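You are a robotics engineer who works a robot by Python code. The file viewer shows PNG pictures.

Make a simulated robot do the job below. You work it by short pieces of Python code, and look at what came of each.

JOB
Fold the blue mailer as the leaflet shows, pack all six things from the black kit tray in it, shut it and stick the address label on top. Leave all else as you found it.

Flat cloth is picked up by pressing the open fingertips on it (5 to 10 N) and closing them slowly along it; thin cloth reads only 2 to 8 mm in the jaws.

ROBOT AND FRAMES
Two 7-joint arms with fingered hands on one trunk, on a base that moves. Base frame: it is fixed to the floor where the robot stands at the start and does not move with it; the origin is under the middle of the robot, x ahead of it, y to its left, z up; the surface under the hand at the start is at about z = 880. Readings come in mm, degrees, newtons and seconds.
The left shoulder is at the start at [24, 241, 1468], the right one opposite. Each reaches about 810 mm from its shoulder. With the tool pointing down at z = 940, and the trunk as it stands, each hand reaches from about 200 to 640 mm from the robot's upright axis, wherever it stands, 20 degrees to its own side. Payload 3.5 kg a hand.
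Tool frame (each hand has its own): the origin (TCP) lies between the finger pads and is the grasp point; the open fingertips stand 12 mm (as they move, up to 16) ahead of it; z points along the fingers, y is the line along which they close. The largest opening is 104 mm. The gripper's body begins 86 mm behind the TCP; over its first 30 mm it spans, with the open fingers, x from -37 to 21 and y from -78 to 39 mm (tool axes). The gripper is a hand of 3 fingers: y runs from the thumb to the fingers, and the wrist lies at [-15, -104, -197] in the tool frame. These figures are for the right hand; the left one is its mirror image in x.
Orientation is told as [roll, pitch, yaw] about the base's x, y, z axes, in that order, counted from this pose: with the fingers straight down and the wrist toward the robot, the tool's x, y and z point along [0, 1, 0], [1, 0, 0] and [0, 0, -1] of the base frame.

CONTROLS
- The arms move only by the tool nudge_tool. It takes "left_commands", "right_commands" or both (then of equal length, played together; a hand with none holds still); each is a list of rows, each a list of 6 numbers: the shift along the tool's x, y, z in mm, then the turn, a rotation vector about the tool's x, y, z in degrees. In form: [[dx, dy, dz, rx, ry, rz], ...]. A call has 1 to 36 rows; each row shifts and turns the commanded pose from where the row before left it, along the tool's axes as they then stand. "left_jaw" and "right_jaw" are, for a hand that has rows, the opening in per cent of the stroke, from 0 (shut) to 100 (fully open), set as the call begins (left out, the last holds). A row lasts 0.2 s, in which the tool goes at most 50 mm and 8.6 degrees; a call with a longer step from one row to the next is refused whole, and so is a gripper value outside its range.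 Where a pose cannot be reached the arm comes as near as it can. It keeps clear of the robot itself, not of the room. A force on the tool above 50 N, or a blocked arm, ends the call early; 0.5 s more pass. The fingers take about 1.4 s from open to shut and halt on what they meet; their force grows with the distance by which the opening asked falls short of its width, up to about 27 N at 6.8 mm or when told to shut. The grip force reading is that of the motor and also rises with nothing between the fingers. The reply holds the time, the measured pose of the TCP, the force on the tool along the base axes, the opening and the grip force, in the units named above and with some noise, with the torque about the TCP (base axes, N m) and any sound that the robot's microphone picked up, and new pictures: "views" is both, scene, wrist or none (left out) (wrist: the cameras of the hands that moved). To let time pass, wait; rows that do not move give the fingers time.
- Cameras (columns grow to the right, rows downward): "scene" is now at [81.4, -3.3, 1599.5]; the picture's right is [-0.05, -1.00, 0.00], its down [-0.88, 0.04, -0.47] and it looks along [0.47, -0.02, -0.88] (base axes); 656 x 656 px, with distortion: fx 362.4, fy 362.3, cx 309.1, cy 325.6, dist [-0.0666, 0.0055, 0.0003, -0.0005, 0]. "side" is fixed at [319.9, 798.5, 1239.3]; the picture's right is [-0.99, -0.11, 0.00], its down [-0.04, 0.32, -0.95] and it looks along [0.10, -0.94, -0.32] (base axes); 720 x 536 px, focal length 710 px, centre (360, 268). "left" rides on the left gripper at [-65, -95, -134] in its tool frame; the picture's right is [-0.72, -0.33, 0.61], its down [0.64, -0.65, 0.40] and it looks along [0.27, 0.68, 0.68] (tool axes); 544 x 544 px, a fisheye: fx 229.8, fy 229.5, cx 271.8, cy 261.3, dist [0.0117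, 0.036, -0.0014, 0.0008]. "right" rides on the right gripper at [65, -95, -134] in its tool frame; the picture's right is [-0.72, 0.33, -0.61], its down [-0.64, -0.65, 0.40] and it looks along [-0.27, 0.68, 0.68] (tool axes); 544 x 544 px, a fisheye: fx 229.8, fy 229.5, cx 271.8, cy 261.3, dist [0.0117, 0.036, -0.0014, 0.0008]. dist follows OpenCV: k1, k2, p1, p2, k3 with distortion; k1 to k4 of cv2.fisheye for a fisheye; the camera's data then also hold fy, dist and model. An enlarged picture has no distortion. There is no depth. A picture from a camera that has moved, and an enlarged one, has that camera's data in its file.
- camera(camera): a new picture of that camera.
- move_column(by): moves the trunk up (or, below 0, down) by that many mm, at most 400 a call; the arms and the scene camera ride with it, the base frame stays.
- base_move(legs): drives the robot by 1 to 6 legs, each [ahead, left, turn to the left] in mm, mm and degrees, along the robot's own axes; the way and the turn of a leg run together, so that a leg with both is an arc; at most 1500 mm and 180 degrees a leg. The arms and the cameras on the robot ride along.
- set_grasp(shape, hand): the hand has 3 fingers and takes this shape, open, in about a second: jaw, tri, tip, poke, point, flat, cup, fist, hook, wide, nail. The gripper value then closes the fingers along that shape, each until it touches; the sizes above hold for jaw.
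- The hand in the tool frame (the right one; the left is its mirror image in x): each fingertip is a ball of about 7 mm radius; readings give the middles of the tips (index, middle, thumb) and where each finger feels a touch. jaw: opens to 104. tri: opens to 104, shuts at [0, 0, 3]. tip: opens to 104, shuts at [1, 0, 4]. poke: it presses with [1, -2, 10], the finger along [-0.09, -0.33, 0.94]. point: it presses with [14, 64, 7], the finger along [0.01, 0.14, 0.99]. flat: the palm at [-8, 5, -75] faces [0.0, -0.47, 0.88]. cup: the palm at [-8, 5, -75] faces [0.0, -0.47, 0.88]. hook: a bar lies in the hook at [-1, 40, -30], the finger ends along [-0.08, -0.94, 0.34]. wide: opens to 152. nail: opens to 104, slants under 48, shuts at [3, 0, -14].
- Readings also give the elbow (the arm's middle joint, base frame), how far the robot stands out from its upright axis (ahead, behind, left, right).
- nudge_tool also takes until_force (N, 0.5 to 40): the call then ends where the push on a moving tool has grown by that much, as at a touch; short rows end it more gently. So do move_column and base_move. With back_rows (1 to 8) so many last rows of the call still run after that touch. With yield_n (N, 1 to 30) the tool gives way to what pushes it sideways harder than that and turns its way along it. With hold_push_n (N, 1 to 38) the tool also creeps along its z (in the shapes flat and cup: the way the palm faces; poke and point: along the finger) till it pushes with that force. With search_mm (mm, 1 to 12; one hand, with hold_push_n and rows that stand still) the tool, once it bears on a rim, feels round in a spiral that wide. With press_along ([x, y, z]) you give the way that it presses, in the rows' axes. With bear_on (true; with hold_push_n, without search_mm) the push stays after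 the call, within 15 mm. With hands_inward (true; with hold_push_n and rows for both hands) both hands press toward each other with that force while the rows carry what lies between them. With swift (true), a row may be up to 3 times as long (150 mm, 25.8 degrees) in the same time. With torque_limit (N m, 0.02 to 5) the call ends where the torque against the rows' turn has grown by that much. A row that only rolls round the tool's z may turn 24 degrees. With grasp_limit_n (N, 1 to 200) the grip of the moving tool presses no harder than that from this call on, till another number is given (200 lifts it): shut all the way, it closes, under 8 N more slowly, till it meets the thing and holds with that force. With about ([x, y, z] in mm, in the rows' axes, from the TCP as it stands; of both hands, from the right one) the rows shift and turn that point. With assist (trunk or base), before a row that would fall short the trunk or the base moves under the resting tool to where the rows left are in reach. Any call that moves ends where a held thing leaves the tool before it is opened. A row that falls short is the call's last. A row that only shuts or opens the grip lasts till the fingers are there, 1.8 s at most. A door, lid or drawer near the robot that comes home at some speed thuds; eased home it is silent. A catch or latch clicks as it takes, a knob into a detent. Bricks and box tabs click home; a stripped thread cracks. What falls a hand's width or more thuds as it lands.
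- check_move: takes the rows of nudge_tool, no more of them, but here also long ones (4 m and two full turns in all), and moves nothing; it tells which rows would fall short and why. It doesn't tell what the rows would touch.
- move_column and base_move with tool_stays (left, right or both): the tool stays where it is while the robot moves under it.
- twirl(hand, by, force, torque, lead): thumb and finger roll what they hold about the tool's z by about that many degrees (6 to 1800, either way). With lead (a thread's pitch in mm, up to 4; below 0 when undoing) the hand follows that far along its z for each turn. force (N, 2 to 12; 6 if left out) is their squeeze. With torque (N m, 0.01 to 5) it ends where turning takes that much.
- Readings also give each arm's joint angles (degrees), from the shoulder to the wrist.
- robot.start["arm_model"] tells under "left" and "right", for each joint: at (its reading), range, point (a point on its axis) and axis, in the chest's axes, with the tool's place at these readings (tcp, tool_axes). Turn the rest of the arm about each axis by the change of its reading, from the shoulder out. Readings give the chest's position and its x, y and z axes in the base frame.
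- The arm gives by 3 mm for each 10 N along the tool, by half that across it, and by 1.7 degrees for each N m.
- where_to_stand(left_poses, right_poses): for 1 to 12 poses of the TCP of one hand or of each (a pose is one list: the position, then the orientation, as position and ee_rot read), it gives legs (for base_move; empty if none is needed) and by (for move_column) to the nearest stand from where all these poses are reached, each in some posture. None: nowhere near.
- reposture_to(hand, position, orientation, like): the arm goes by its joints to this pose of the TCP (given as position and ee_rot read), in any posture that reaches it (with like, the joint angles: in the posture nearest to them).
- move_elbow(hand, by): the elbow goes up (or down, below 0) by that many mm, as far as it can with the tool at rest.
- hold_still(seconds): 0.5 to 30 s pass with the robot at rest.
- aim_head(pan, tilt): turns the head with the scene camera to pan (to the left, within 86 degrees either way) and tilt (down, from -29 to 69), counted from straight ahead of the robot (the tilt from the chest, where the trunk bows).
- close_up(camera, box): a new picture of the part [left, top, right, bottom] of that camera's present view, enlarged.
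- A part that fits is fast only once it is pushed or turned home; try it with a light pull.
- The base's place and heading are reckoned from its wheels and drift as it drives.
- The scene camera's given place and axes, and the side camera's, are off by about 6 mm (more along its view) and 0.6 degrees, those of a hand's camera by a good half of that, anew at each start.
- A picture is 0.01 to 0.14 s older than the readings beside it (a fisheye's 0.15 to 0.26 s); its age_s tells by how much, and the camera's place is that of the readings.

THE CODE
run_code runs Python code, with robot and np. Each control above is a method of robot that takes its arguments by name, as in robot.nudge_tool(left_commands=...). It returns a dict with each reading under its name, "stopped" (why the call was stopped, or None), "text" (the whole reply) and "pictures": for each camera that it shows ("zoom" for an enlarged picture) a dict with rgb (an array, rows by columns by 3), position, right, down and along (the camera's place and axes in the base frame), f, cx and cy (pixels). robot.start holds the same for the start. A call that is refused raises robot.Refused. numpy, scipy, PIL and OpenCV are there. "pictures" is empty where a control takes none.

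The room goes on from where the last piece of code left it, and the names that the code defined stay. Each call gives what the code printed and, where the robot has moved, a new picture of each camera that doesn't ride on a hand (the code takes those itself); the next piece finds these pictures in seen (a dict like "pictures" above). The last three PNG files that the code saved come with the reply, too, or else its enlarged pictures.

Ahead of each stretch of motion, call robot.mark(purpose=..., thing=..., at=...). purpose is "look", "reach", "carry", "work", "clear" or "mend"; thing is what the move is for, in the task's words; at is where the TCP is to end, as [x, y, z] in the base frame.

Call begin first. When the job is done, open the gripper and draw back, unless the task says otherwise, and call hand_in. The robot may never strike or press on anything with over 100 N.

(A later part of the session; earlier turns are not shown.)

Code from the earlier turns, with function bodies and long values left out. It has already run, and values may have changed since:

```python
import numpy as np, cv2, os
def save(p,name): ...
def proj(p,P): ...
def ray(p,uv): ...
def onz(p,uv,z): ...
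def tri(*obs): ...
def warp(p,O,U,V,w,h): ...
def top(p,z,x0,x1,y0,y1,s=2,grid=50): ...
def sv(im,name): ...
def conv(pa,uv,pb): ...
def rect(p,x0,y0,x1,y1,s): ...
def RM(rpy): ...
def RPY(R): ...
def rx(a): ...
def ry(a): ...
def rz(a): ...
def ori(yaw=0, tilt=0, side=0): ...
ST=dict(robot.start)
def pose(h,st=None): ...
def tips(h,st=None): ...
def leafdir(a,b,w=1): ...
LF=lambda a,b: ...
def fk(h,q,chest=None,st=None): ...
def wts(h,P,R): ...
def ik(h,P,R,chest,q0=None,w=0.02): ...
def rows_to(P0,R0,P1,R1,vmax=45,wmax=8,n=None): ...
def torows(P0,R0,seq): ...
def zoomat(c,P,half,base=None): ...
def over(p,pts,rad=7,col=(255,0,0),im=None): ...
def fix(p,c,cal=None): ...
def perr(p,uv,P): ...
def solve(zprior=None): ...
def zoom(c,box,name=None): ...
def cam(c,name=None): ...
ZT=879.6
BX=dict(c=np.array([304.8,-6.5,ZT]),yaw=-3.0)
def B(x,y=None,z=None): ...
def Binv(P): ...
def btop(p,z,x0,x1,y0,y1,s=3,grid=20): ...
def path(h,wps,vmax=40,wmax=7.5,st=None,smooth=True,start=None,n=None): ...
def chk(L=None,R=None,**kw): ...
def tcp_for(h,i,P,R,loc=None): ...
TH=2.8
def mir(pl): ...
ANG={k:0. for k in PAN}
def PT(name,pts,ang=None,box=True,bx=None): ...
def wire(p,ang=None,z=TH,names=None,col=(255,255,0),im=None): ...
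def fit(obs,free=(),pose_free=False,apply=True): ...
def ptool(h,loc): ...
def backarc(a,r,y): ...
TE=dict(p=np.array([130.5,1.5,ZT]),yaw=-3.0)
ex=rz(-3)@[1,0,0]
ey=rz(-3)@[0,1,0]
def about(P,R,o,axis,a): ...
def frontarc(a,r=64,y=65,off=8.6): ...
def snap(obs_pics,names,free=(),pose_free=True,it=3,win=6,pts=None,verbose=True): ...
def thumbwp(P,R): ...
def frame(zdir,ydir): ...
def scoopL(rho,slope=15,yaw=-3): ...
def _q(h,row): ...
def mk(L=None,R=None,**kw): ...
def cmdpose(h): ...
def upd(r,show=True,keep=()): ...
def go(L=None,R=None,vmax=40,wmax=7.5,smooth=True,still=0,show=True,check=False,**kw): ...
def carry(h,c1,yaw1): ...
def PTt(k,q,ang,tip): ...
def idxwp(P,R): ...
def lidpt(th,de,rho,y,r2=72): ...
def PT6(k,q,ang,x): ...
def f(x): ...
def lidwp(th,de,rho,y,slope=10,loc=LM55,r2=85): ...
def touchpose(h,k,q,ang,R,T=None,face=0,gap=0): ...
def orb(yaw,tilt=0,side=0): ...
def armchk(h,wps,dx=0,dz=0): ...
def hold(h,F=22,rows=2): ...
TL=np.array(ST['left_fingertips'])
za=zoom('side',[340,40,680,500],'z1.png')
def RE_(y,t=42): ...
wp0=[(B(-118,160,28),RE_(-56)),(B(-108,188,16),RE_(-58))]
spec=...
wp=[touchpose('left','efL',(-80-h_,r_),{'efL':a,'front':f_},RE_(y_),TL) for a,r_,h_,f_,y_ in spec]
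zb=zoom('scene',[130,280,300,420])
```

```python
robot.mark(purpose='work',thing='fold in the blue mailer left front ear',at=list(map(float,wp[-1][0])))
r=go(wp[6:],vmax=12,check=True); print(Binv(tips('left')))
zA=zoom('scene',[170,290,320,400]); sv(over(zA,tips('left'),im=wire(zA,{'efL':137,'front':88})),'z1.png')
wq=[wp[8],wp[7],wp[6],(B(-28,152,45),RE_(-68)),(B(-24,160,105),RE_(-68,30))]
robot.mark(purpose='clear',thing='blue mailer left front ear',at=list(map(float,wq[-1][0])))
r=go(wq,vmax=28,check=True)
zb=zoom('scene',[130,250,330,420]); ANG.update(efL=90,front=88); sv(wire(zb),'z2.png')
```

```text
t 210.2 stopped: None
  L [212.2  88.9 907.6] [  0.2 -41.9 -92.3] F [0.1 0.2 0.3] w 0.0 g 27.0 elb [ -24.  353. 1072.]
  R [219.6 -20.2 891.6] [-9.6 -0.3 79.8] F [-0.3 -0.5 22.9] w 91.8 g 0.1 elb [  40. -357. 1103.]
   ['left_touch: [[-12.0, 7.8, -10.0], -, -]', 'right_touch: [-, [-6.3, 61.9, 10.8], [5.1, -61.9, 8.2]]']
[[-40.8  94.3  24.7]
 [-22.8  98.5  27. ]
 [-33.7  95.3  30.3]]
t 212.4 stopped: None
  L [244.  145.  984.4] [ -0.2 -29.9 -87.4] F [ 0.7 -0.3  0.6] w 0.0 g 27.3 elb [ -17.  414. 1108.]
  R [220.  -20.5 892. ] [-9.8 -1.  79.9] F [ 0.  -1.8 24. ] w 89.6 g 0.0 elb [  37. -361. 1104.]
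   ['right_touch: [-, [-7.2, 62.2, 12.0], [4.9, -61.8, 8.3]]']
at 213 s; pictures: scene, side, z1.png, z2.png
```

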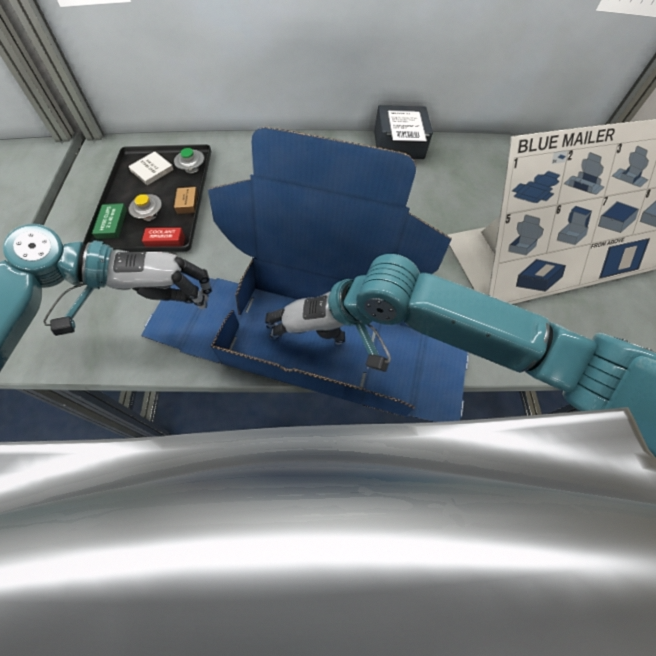

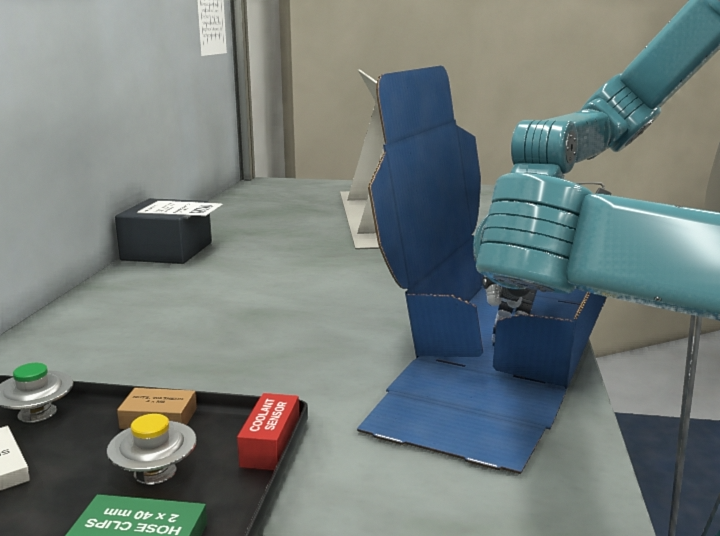

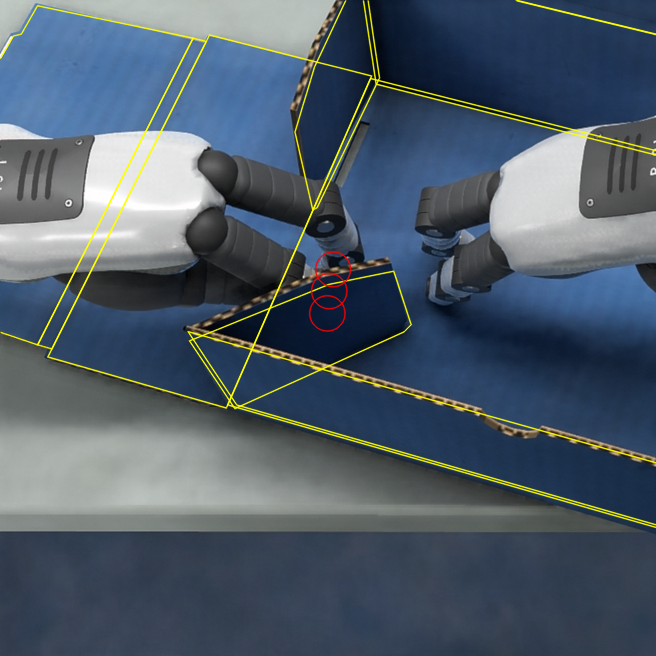

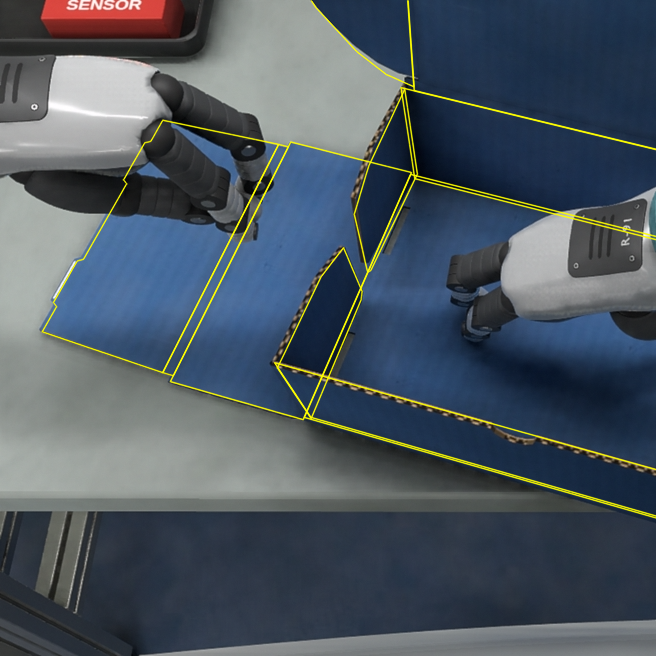

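```python
fit([(zb,(353,199),'ebL',(141.2,199,TH/2)),(zb,(403,88),'ebL',(157,123,TH/2)),(zb,(367,268),'ebL',(86,198,TH/2)),(zb,(343,247),'efL',(-140,199,TH/2)),(zb,(274,364),'front',(-158.3,122,TH/2))],free=['back','ebL','front','efL'])
RER=orb(66,45); P,R=pose('right')
Rw=[(P+[0,0,22],R),(B(0,-110,48),orb(85,15,0)),(B(10,-215,55),orb(72,38)),(B(70,-232,45),RER),(B(110,-212,30),RER),(B(111,-183,26),RER)]
LH=orb(-74,0,0)
Lw=[(B(-20,150,120),orb(-70,20)),(B(-5,70,112),orb(-73,5)),(B(-2,48,75),LH),(B(-2,48,30),LH)]
c=mk(Lw,Rw); print(len(c['left_commands'])); 
sL=path('left',Lw,n=len(c['left_commands']),start=cmdpose('left')); sR=path('right',Rw,n=len(c['left_commands']),start=cmdpose('right'))
print(np.c_[Binv(np.array([w[0] for w in sL])),Binv(np.array([w[0] for w in sR]))].round())
print(robot.check_move(**c)['text'])
```

```text
{'back': 80.7, 'ebL': 90.5, 'front': 88.4, 'efL': 90.8} [213.7 -13.5 879.6] -19.52 res [2.  2.3 1.  0.1 0.2]
13
[[ -23.  159.  112.    8.   -4.   34.]
 [ -22.  155.  117.    6.  -19.   41.]
 [ -20.  151.  120.    3.  -55.   44.]
 [ -18.  142.  120.    0.  -94.   47.]
 [ -14.  124.  119.    0. -124.   49.]
 [ -11.  103.  117.    1. -150.   51.]
 [  -7.   83.  115.    2. -176.   53.]
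 [  -5.   69.  112.    6. -199.   55.]
 [  -3.   57.  100.   13. -220.   55.]
 [  -2.   49.   82.   46. -233.   50.]
 [  -2.   48.   65.   80. -228.   42.]
 [  -2.   48.   48.  108. -213.   31.]
 [  -2.   48.   30.  111. -183.   26.]]
every row is in reach
left fingertips at the last pose, as now bent (base frame): [[222.0, 35.0, 908.0], [240.0, 32.0, 908.0], [229.0, 29.0, 911.0]]
right fingertips at the last pose, as now bent (base frame): [[282.0, -188.0, 946.0], [296.0, -199.0, 945.0], [230.0, -251.0, 866.0]]
at 215 s; pictures: scene, side
```

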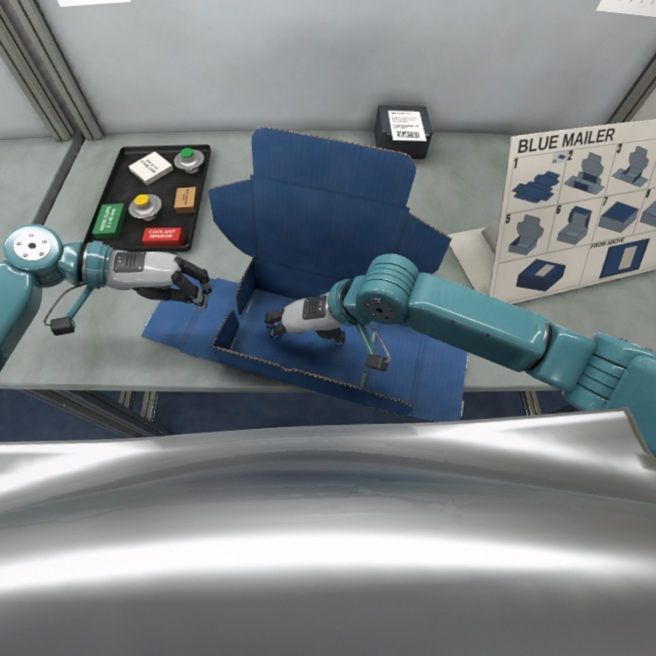

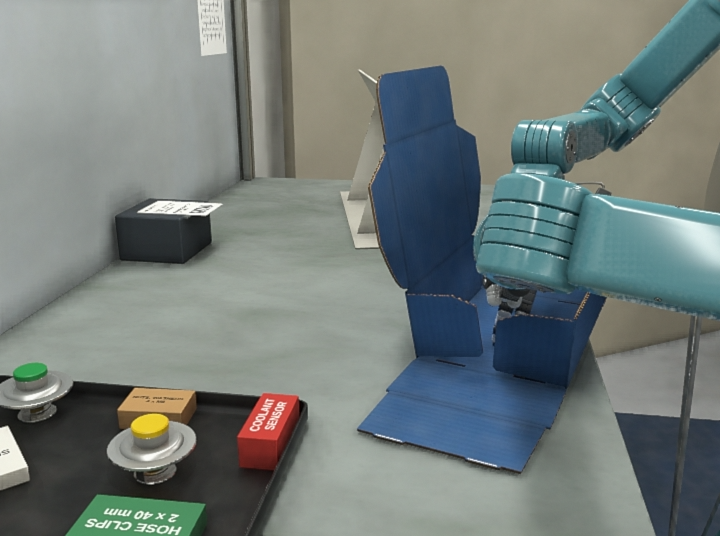

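```python
robot.mark(purpose='reach',thing='blue mailer right back ear (right hand) and floor panel (left hand)',at=list(map(float,Rw[-1][0])))
r=go(Lw[:1],Rw[:1],vmax=20,show=False)
r=go(Lw[1:]+[(B(-2,48,16),LH)],Rw[1:],vmax=34,left_jaw=60,right_jaw=0)
robot.mark(purpose='work',thing='hold the blue mailer floor panel down',at=list(map(float,B(-2,48,13))))
r=hold('left',25); TR=np.array(r['right_fingertips']); print(TR,Binv(tips('right')))
zb=zoom('scene',[110,110,490,440]); za=zoom('side',[340,40,680,500])
snap([za,zb],['inL','inR','outL','outR','wingR','wingL','tuck'],free=['back','lid'],it=3); sv(over(zb,tips('right'),im=wire(zb)),'z1.png')
```

```text
t 220.2 stopped: None
  L [225.   30.5 895.1] [  0.    0.1 -93.4] F [-0.1  0.1 -1. ] w 62.3 g 0.1 elb [  49.  328. 1095.]
  R [ 257.8 -222.8  907.4] [  0.  -45.2  46.6] F [-0.5 -0.3 -0.3] w 11.4 g 0.0 elb [-135. -412. 1087.]
t 221.8 stopped: None
  L [226.4  29.3 894.9] [  0.3  -0.4 -93.5] F [-1.8  3.3 26.7] w 64.9 g 1.4 elb [  49.  329. 1097.]
  R [ 258.  -222.1  906.6] [  0.  -45.2  46.6] F [0.6 0.1 0.4] w 0.0 g 20.0 elb [-135. -412. 1087.]
[[-9.8, 41.1, 12.0], [7.5, 38.2, 11.9], [-3.7, -45.1, 11.3]] [[  2.7   6.8  11.1]
 [ 19.3   9.9  12.5]
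 [-13.   82.7  12.4]]
[[  7.    3.    4.2]
 [-11.4   2.9   2. ]
 [ -0.8  -1.6   1.7]] [[ 107.1 -174.3   26.2]
 [ 123.2 -183.2   27.6]
 [ 112.2 -182.    24.7]]
snap 155 {'back': 79.2, 'lid': 1.4} [213.3 -11.7 879.6] -20.07 med res 0.33
at 222 s; pictures: scene, side, z1.png
```

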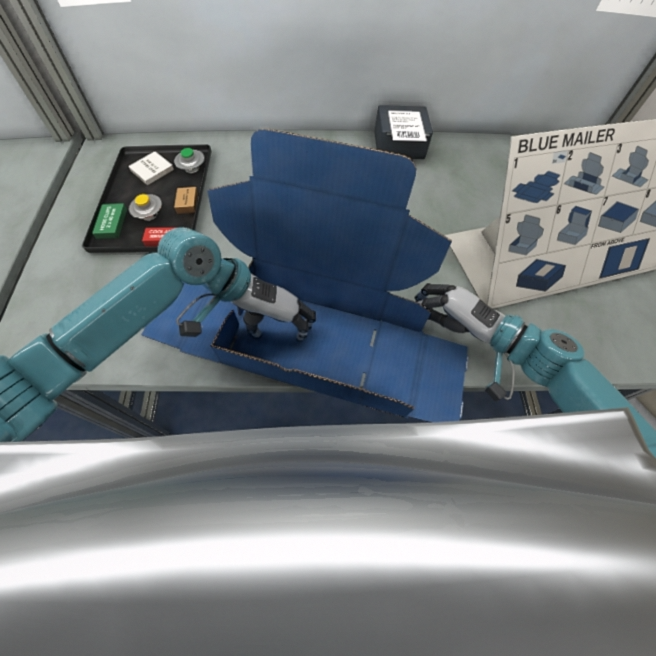

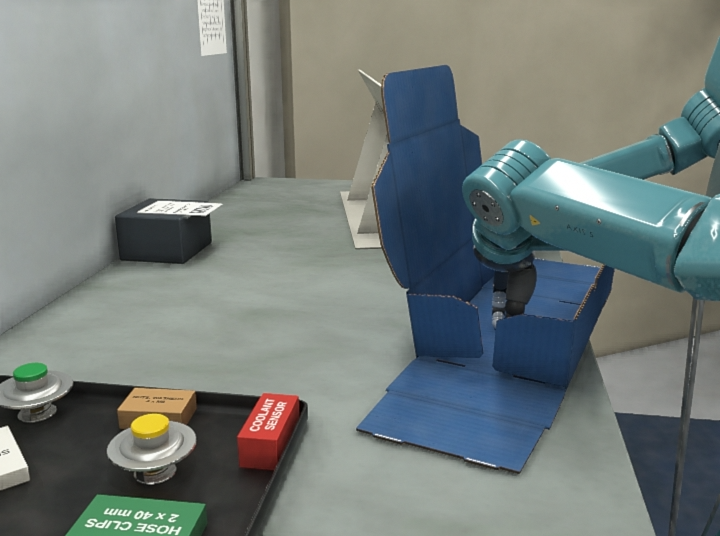

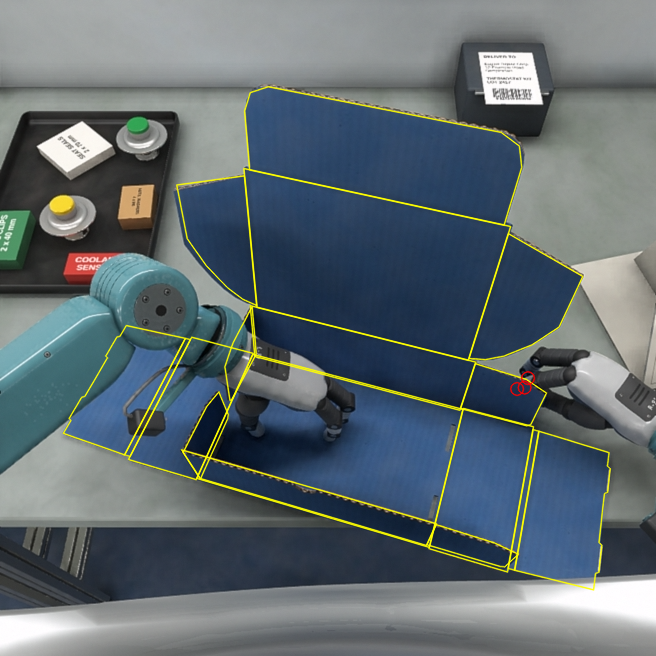

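```python
spec=((0,181,26,81),(14,181,27,85),(29,180,29,88),(45,179,31,89),(60,178,33,89),(75,177,34,89),(90,176,34,89),(105,175,31,88),(118,175,27,87),(129,175,23,86),(137,175,20,86))
wp=[touchpose('right','ebR',(80+h_,-r_),{'ebR':a,'back':b_},RER,TR) for a,r_,h_,b_ in spec]
print(Binv(np.array([w[0] for w in wp])).round().tolist())
robot.mark(purpose='work',thing='fold in the blue mailer right back ear',at=list(map(float,wp[-1][0])))
r=go(R=wp[:5],vmax=14,check=True)
zb=zoom('scene',[330,270,500,420]); sv(over(zb,tips('right'),im=wire(zb,{'ebR':60,'back':89})),'z1.png')
if np.linalg.norm(r['right_contact_force'])<4:
    r=go(R=wp[5:],vmax=14,check=True)
    zb=zoom('scene',[330,270,500,420]); sv(over(zb,tips('right'),im=wire(zb,{'ebR':137,'back':86})),'z2.png')
```

```text
[[98.0, -183.0, 24.0], [83.0, -185.0, 28.0], [67.0, -183.0, 30.0], [51.0, -177.0, 32.0], [39.0, -166.0, 35.0], [30.0, -153.0, 36.0], [25.0, -138.0, 36.0], [25.0, -122.0, 34.0], [29.0, -108.0, 31.0], [32.0, -100.0, 27.0], [35.0, -94.0, 24.0]]
t 224.3 stopped: None
  L [228.5  30.2 894.6] [  0.4  -0.2 -93.4] F [-2.   1.9 24.6] w 60.1 g 0.8 elb [  48.  328. 1095.]
  R [ 192.7 -181.7  915.2] [  0.  -45.2  46.6] F [-0.6 -1.2  0.3] w 0.0 g 20.1 elb [-188. -408. 1099.]
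   ['left_touch: [[-9.8, 39.4, 11.1], [7.8, 34.8, 11.1], [-3.6, -45.6, 11.5]]']
t 226.1 stopped: None
  L [228.5  30.2 894.7] [  0.4  -0.2 -93.4] F [-0.7  2.4 23.7] w 60.1 g 0.3 elb [  48.  328. 1095.]
  R [ 212.3 -110.4  903.3] [ -0.1 -45.3  46.6] F [-1.1 -0.1  0.2] w 0.0 g 20.7 elb [-161. -381. 1075.]
   ['left_touch: [[-10.3, 39.1, 11.2], [8.6, 35.6, 10.8], [-3.8, -45.0, 10.7]]', 'right_touch: [-, [-15.4, 20.3, -1.3], -]']
at 226 s; pictures: scene, side, z1.png, z2.png
```

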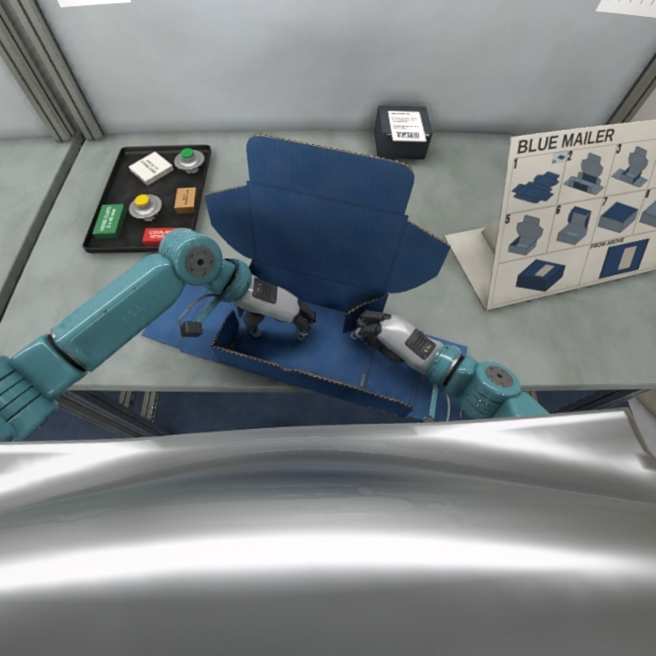

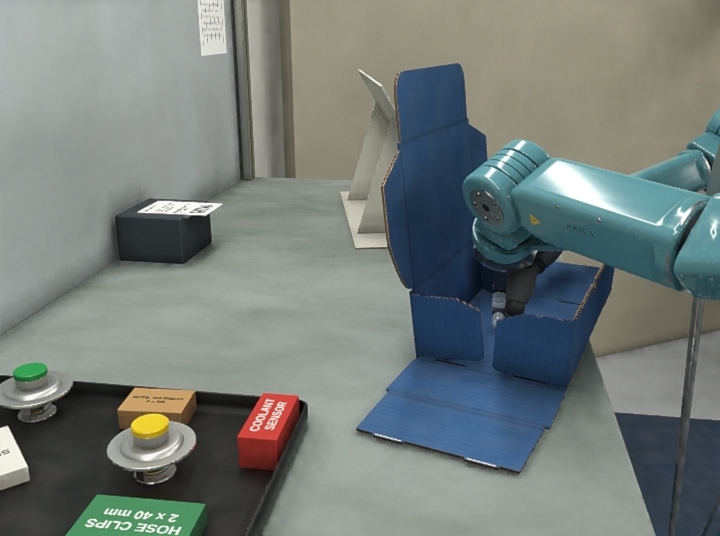

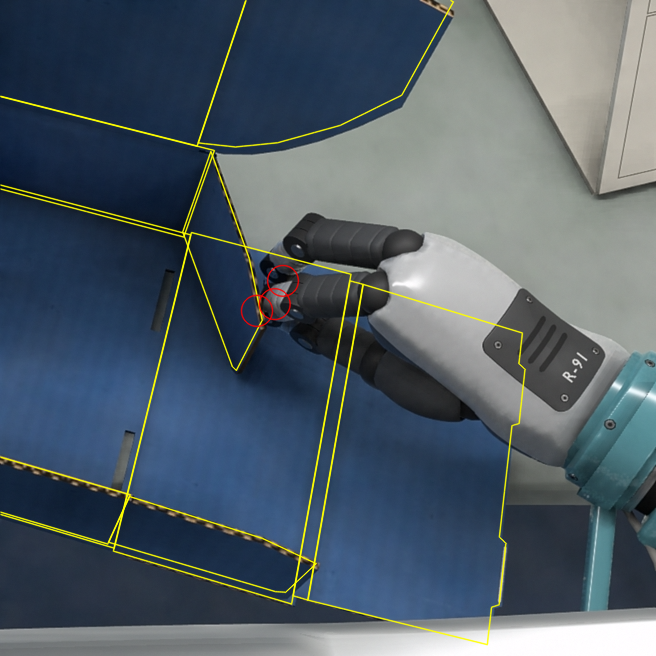

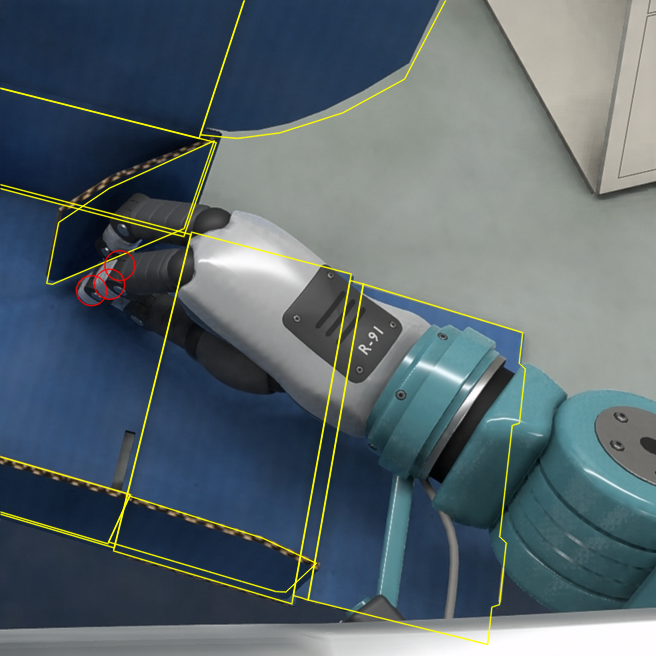

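```python
RF2=orb(72,45)
wq=[touchpose('right','ebR',(99,-175),{'ebR':a,'back':86},RER,TR) for a in (115,94)]+[(B(12,-172,26),RER),(B(-22,-228,32),RF2),(B(-88,-232,30),RF2),(B(-112,-208,25),RF2),(B(-108,-186,23),RF2)]
robot.mark(purpose='reach',thing='blue mailer right front ear',at=list(map(float,wq[-1][0])))
r=go(R=wq,vmax=32,check=True); print(Binv(tips('right')))
zb=zoom('scene',[300,260,500,440]); ANG.update(ebR=90,back=84); sv(over(zb,tips('right'),im=wire(zb)),'z1.png')
```

```text
t 228.7 stopped: None
  L [228.6  30.3 894.7] [  0.4  -0.2 -93.4] F [-2.4  1.9 23.3] w 60.1 g 0.4 elb [  47.  328. 1099.]
  R [  47.2 -150.5  902.1] [ -0.3 -45.1  52. ] F [-0.1 -0.2  0. ] w 0.0 g 20.0 elb [-288. -384. 1134.]
   ['left_touch: [[-10.2, 39.4, 10.5], [7.6, 34.6, 11.3], [-4.0, -45.2, 11.1]]']
[[-114.5 -180.9   21.2]
 [ -97.3 -188.8   21.5]
 [-107.6 -187.5   20.2]]
at 229 s; pictures: scene, side, z1.png
```

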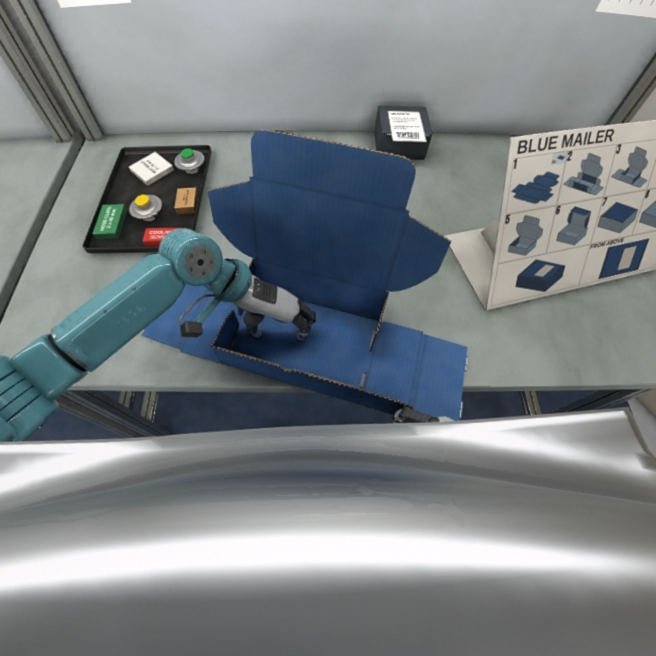

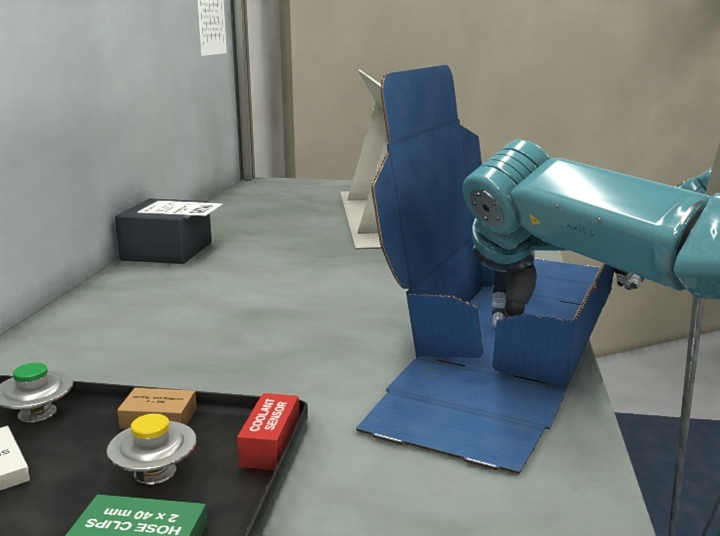

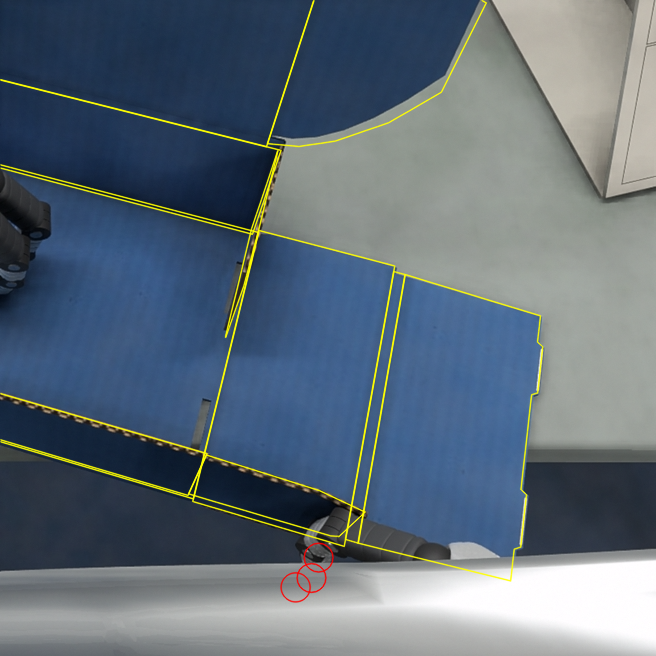

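```python
ANG['back']=80.5
spec=((0,184,19,89),(14,184,20,91),(29,183,22,91),(45,181,25,91),(60,179,28,91),(75,178,31,91),(90,177,32,91),(105,176,30,90),(118,176,27,89),(129,176,24,89),(138,176,21,88))
wp=[touchpose('right','efR',(-80-h_,-r_),{'efR':a,'front':f_},RF2,TR) for a,r_,h_,f_ in spec]
robot.mark(purpose='work',thing='fold in the blue mailer right front ear',at=list(map(float,wp[-1][0])))
r=go(R=wp[:3],vmax=12,check=True)
zb=zoom('scene',[320,300,490,440]); sv(over(zb,tips('right'),im=wire(zb,{'efR':29,'front':91})),'z1.png')
if np.linalg.norm(r['right_contact_force'])<3.5:
    r=go(R=wp[3:],vmax=14,check=True)
    zb=zoom('scene',[320,300,490,440]); sv(over(zb,tips('right'),im=wire(zb,{'efR':138,'front':88})),'z2.png')
```

```text
t 230.2 stopped: None
  L [228.6  30.2 894.7] [  0.4  -0.2 -93.4] F [-1.3  2.  23.7] w 60.1 g 0.7 elb [  49.  330. 1098.]
  R [  85.9 -162.9  901.9] [ -0.4 -45.1  52.1] F [-0.8 -0.6 -0.9] w 0.0 g 19.9 elb [-258. -395. 1122.]
   ['left_touch: [[-10.6, 39.6, 10.9], [8.6, 35.4, 11.4], [-4.1, -45.6, 11.4]]', 'right_touch: [-, [-16.1, 19.6, -2.8], -]']
t 232.3 stopped: None
  L [228.6  30.2 894.7] [  0.4  -0.2 -93.4] F [-1.2  1.7 23.5] w 60.1 g 0.5 elb [  49.  330. 1098.]
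  R [146.7 -89.6 903.1] [ -0.4 -45.2  52.1] F [ 0.1 -2.1  0.3] w 0.0 g 19.8 elb [-202. -381. 1082.]
   ['left_touch: [[-9.8, 38.5, 11.3], [7.9, 34.5, 10.9], [-4.6, -45.1, 11.2]]', 'right_touch: [[16.4, 11.4, -8.8], -, -]']
at 232 s; pictures: scene, side, z1.png, z2.png
```

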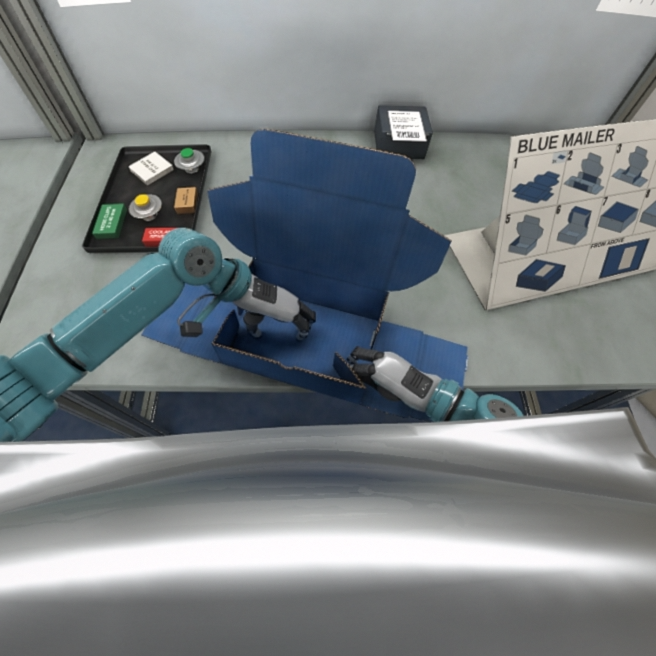

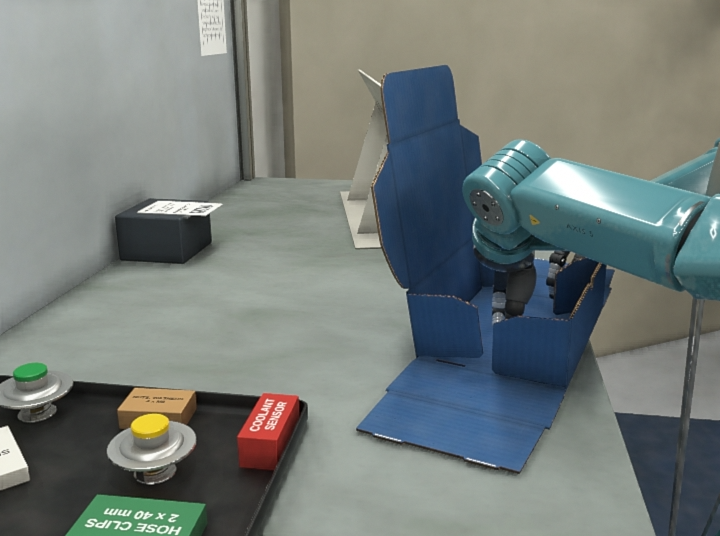

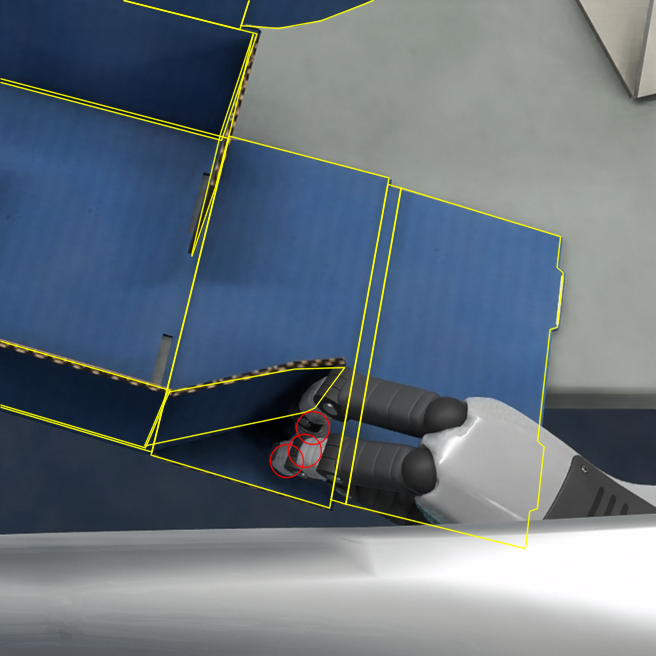

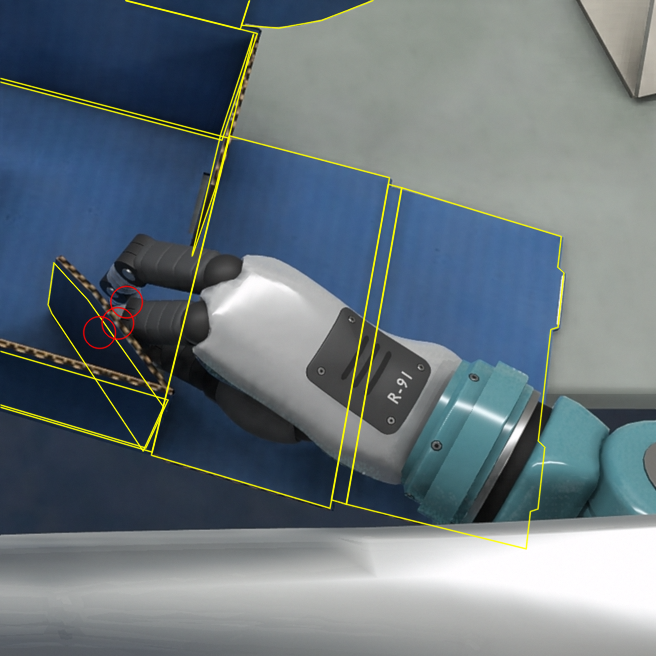

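```python
ANG['efR']=138
p=cam('scene'); z=zoomat('scene',B(0,-60,30),130,p); sv(wire(z),'a.png')
s=cam('side'); zs=zoomat('side',B(0,0,60),200,s); sv(zs['rgb'],'b.png')
r=cam('right'); sv(r['rgb'],'c.png')
print({k:v for k,v in ST.items() if k not in('pictures','text')})
```

```text
{'stopped': None, 'time': 232.3, 'left_position': [228.6, 30.2, 894.7], 'left_ee_rot': [0.4, -0.2, -93.4], 'left_contact_force': [-1.2, 1.7, 23.5], 'left_still pressing with': 25, 'left_moment': [0.2, 0.09, 0.02], 'left_gripper_width': 60.1, 'left_grasp_force': 0.5, 'left_shape': 'jaw', 'left_fingertips': [[-6.2, 37.0, 3.4], [11.0, 35.9, 3.3], [0.3, -39.6, 2.6]], 'left_touch': [[-9.8, 38.5, 11.3], [7.9, 34.5, 10.9], [-4.6, -45.1, 11.2]], 'left_joint angles': [33.3, 21.3, -52.5, 90.0, 64.1, -67.9, -50.3], 'left_elbow': [48.8, 329.6, 1098.3], 'right_position': [146.7, -89.6, 903.1], 'right_ee_rot': [-0.4, -45.2, 52.1], 'right_contact_force': [0.1, -2.1, 0.3], 'right_moment': [0.02, 0.0, -0.01], 'right_gripper_width': 0.0, 'right_grasp_force': 19.8, 'right_shape': 'jaw', 'right_fingertips': [[7.8, 2.1, 3.9], [-11.0, 0.7, 2.2], [-0.8, -1.6, 1.7]], 'right_touch': [[16.4, 11.4, -8.8], None, None], 'right_joint angles': [-21.9, 29.4, -21.9, 105.7, 127.7, -25.3, -117.5], 'right_elbow': [-202.1, -381.1, 1081.5], "right joints allow a turn about the tool's z of": [90.0, -270.0], 'trunk travel left (down, up)': [-432.0, 322.0], 'robot x, y, heading': [-151.4, -1.0, -0.1], 'stands out': [449.0, 240.0, 404.0, 452.0], 'chest position': [-135.3, -0.1, 1337.2], 'chest axes': [[0.999, -0.0002, -0.0453], [0.0002, 1.0, 0.0001], [0.0453, -0.0001, 0.999]], 'head pan, tilt': [-2.8, 62.2]}
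at 232 s; pictures: a.png, b.png, c.png
```

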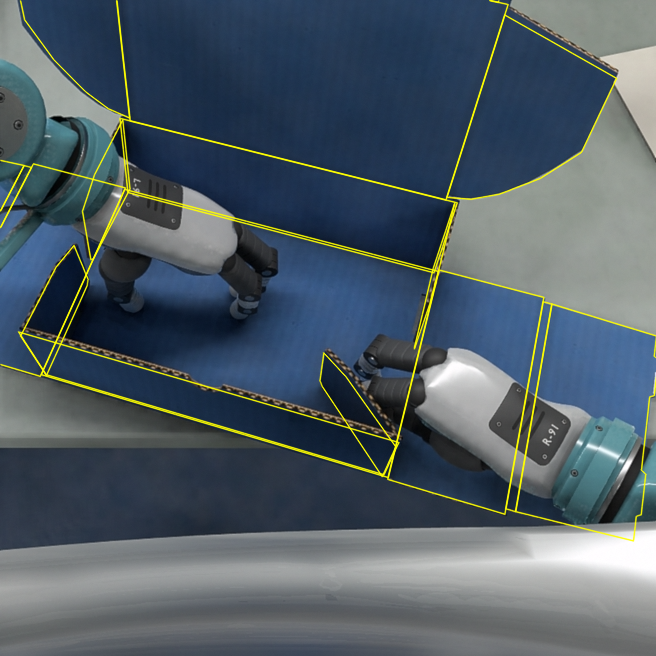

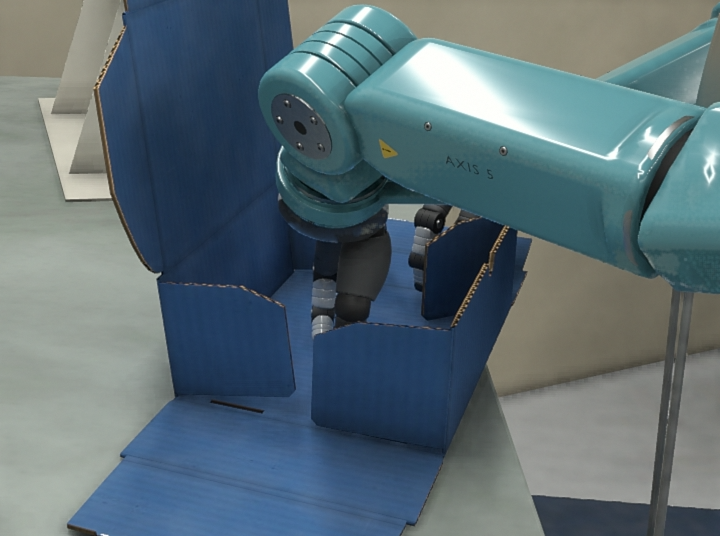

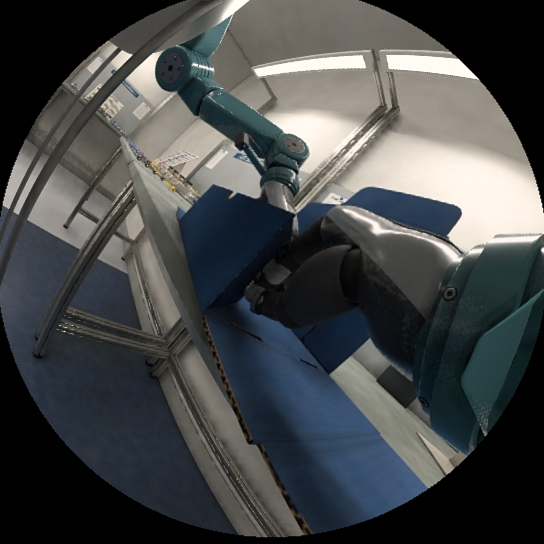

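```python
P,R=pose('left')
z=zoomat('scene',ptool('left',[0,0,-40]),55,p)
s_=4
im=warp(z,P+R@np.array([-6,-90,-130]),R@np.array([0,1/s_,0]),R@np.array([0,0,1/s_]),180*s_,150*s_).copy()
for yy in range(-80,90,20):
    for zz in range(-120,21,20): cv2.circle(im,((yy+90)*s_,(zz+130)*s_),2,(255,255,0),-1)
    cv2.putText(im,str(yy),((yy+90)*s_-10,12),0,.4,(255,0,0),1)
for zz in range(-120,21,20): cv2.putText(im,str(zz),(2,(zz+130)*s_),0,.4,(255,0,0),1)
sv(im,'a.png')
l=cam('left'); sv(l['rgb'],'b.png')
print(TE, ex, ey)
```

```text
{'p': array([130.5,   1.5, 879.6]), 'yaw': -3.0} [ 1.  -0.1  0. ] [0.1 1.  0. ]
at 232 s; pictures: a.png, b.png
```

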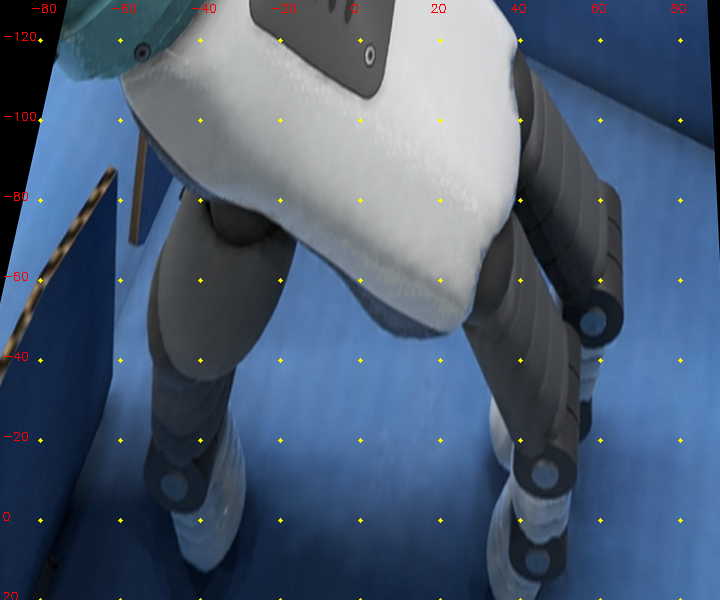

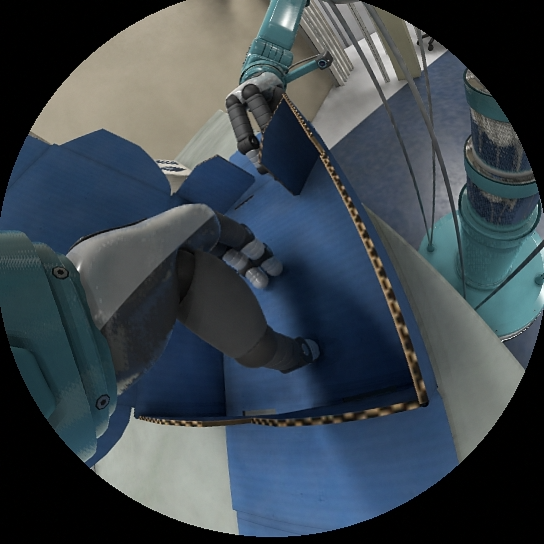

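```python
def JT(w,h='right'):
    # fingertips (index, middle, thumb) for jaw per cent w
    a=7.5+52*w/100; sx=1 if h=='right' else -1
    return np.array([[6*sx,a-1.5,3.4],[-11*sx,a-2.5,3.3],[0,-a-1,2.6]])
FING=np.array([[0,0,7.],[7,-18,8],[9,-44,8.5],[-10,-90,10]])   # (y,z,r) from the tip
def sidegeo(t1,psi):
    e=lambda a:np.array([np.cos(np.radians(a)),np.sin(np.radians(a))])
    H1=np.array([125,1.4]); H2=H1+78.3*e(t1); H3=H2+6.4*e(t1+psi/2); f=t1+psi
    return H2,H3,e(f),e(f-90)   # direction along the inner wall, its outer normal
def fingertip(t1,psi,s,tilt,gap=0):
    H2,H3,d,n=sidegeo(t1,psi); t=np.radians(tilt)
    pts=np.concatenate([np.linspace(FING[i],FING[i+1],12) for i in range(3)])
    off=np.c_[-(pts[:,0]*np.cos(t)+pts[:,1]*np.sin(t)),pts[:,0]*np.sin(t)-pts[:,1]*np.cos(t)]
    for k in np.arange(8.4,70,0.25):
        T=H3+d*s+n*k; Q=T+off-H3; a=np.clip(Q@d,0,78.6)
        dist=np.linalg.norm(Q-a[:,None]*d,axis=1); 
        if np.all((dist>=pts[:,2]+1.39)&((Q@n>0)|(Q@d>78.6))): break
    return T+n*gap
def sidepose(h,uz,x,yaw,tilt,w,sg=-1):
    R=orb(yaw,tilt); T=JT(w,h)[:2].mean(0)
    return B(x,sg*uz[0],uz[1])-R@T,R
plan=[(0,0,52,64,78,-46),(12,11,52,63,79,-46),(25,23,53,61,80,-45),(42,26,54,57,82,-44),(58,28,54,52,84,-42),(74,30,54,47,87,-41),(88,32,54,42,90,-40)]
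RA=[]
for t1,psi,s,tilt,yaw,x in plan:
    uz=fingertip(t1,psi,s,tilt); P,R=sidepose('right',uz,x,yaw,tilt,62); RA.append((P,R))
    print(t1,psi,uz.round(1),'tcp',P.round(),'thumb',Binv(P+R@JT(62)[2]).round())
u0=fingertip(0,0,52,64)
AP=[(B(-62,-185,48),orb(73,48)),sidepose('right',(270,78),-52,75,55,62),sidepose('right',(304,45),-48,77,61,62),sidepose('right',(308,0),-47,78,64,62),sidepose('right',(296,u0[1]-2),-46,78,64,62),sidepose('right',(275,u0[1]-4),-46,78,64,62)]
for P,R in AP: print(Binv(P).round(),Binv(P+JT(62)@R.T).round().tolist())
print([Binv(w[0]).round() for w in wp])
armchk('right',AP+RA)
chk(R=[wp[9],wp[8],wp[7],wp[6]]+AP+RA,vmax=50,wmax=8.5)
```

```text
0 0 [261.7 -32.2] tcp [  68. -257.  815.] thumb [ -56. -295. -102.]
12 11 [263.1  22.1] tcp [  67. -259.  870.] thumb [ -55. -298.  -48.]
25 23 [244.1  70.9] tcp [  74. -243.  919.] thumb [ -54. -282.    3.]
42 26 [214.9 106. ] tcp [  85. -218.  956.] thumb [ -53. -257.   41.]
58 28 [180.6 127.2] tcp [  98. -189.  979.] thumb [ -50. -229.   66.]
74 30 [141.8 137.5] tcp [ 113. -156.  992.] thumb [ -46. -196.   81.]
88 32 [106.5 136.8] tcp [ 126. -126.  994.] thumb [ -42. -165.   85.]
[ -62. -185.   48.] [[-60.0, -156.0, 74.0], [-43.0, -162.0, 73.0], [-69.0, -209.0, 16.0]]
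[ -61. -293.   49.] [[-60.0, -267.0, 78.0], [-44.0, -273.0, 78.0], [-66.0, -313.0, 14.0]]
[ -55. -324.   14.] [[-56.0, -302.0, 45.0], [-40.0, -306.0, 45.0], [-59.0, -341.0, -23.0]]
[ -54. -327.  -32.] [[-55.0, -306.0, 0.0], [-39.0, -310.0, -0.0], [-57.0, -342.0, -70.0]]
[ -53. -315.  -67.] [[-54.0, -294.0, -34.0], [-38.0, -298.0, -35.0], [-56.0, -330.0, -104.0]]
[ -53. -294.  -69.] [[-54.0, -273.0, -36.0], [-38.0, -277.0, -37.0], [-56.0, -309.0, -106.0]]
[array([-102., -186.,   20.]), array([ -85., -188.,   21.]), array([ -67., -185.,   23.]), array([ -51., -175.,   25.]), array([ -40., -162.,   28.]), array([ -32., -149.,   31.]), array([ -28., -137.,   32.]), array([ -28., -125.,   31.]), array([ -29., -113.,   29.]), array([ -32., -103.,   26.]), array([-36., -96.,  24.])]
   [  92. -164.  928.] [ -38.   33.   -5.  110.  137.  -41. -124.] 0.0 elb [-260. -403. 1125.]
   [  56. -266.  929.] [ -42.   35.    8.   93.  150.  -68. -132.] 0.0 elb [-265. -418. 1142.]
   [  50. -297.  893.] [ -29.   34.    4.   70.  151.  -87. -137.] 0.0 elb [-222. -410. 1109.]
   [  51. -300.  847.] [ -13.   30.   -2.   42.  146. -102. -144.] 0.0 elb [-159. -390. 1076.]
   [  56. -289.  813.] [   4.   26.   -7.   11.  139. -112. -155.] 3.9 elb [ -82. -368. 1063.]
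   [  63. -269.  811.] [   5.   24.   -8.   11.  139. -111. -155.] 0.3 elb [ -78. -358. 1060.]
   [  68. -257.  815.] [  -4.   24.   -5.   30.  141. -103. -150.] 0.0 elb [-120. -360. 1058.]
   [  67. -259.  870.] [ -21.   29.    0.   63.  146.  -89. -138.] 0.0 elb [-196. -385. 1083.]
   [  74. -243.  919.] [ -31.   31.    4.   84.  146.  -77. -130.] 0.0 elb [-232. -400. 1106.]
   [  85. -218.  956.] [ -35.   35.    4.  100.  143.  -65. -122.] 0.0 elb [-243. -415. 1124.]
   [  98. -189.  979.] [ -35.   39.    2.  111.  138.  -54. -114.] 0.0 elb [-236. -433. 1135.]
   [ 113. -156.  992.] [ -30.   45.   -5.  118.  130.  -43. -104.] 0.0 elb [-207. -452. 1139.]
   [ 126. -126.  994.] [-20.  49. -16. 121. 119. -36. -90.] 0.0 elb [-167. -464. 1137.]
15 rows; right hand would fall short: row 8 (row 8: joint 6 at its end (1 is at the shoulder); short by 9.0 mm and 0.0 degrees; another posture of the arm reaches the last pose; with assist the robot looks for a place from which the rows are in reach)
right fingertips at the last pose, as now bent (base frame): [[121.0, -120.0, 992.0], [138.0, -128.0, 993.0], [127.0, -126.0, 991.0]]
at 232 s; pictures: scene, side
```

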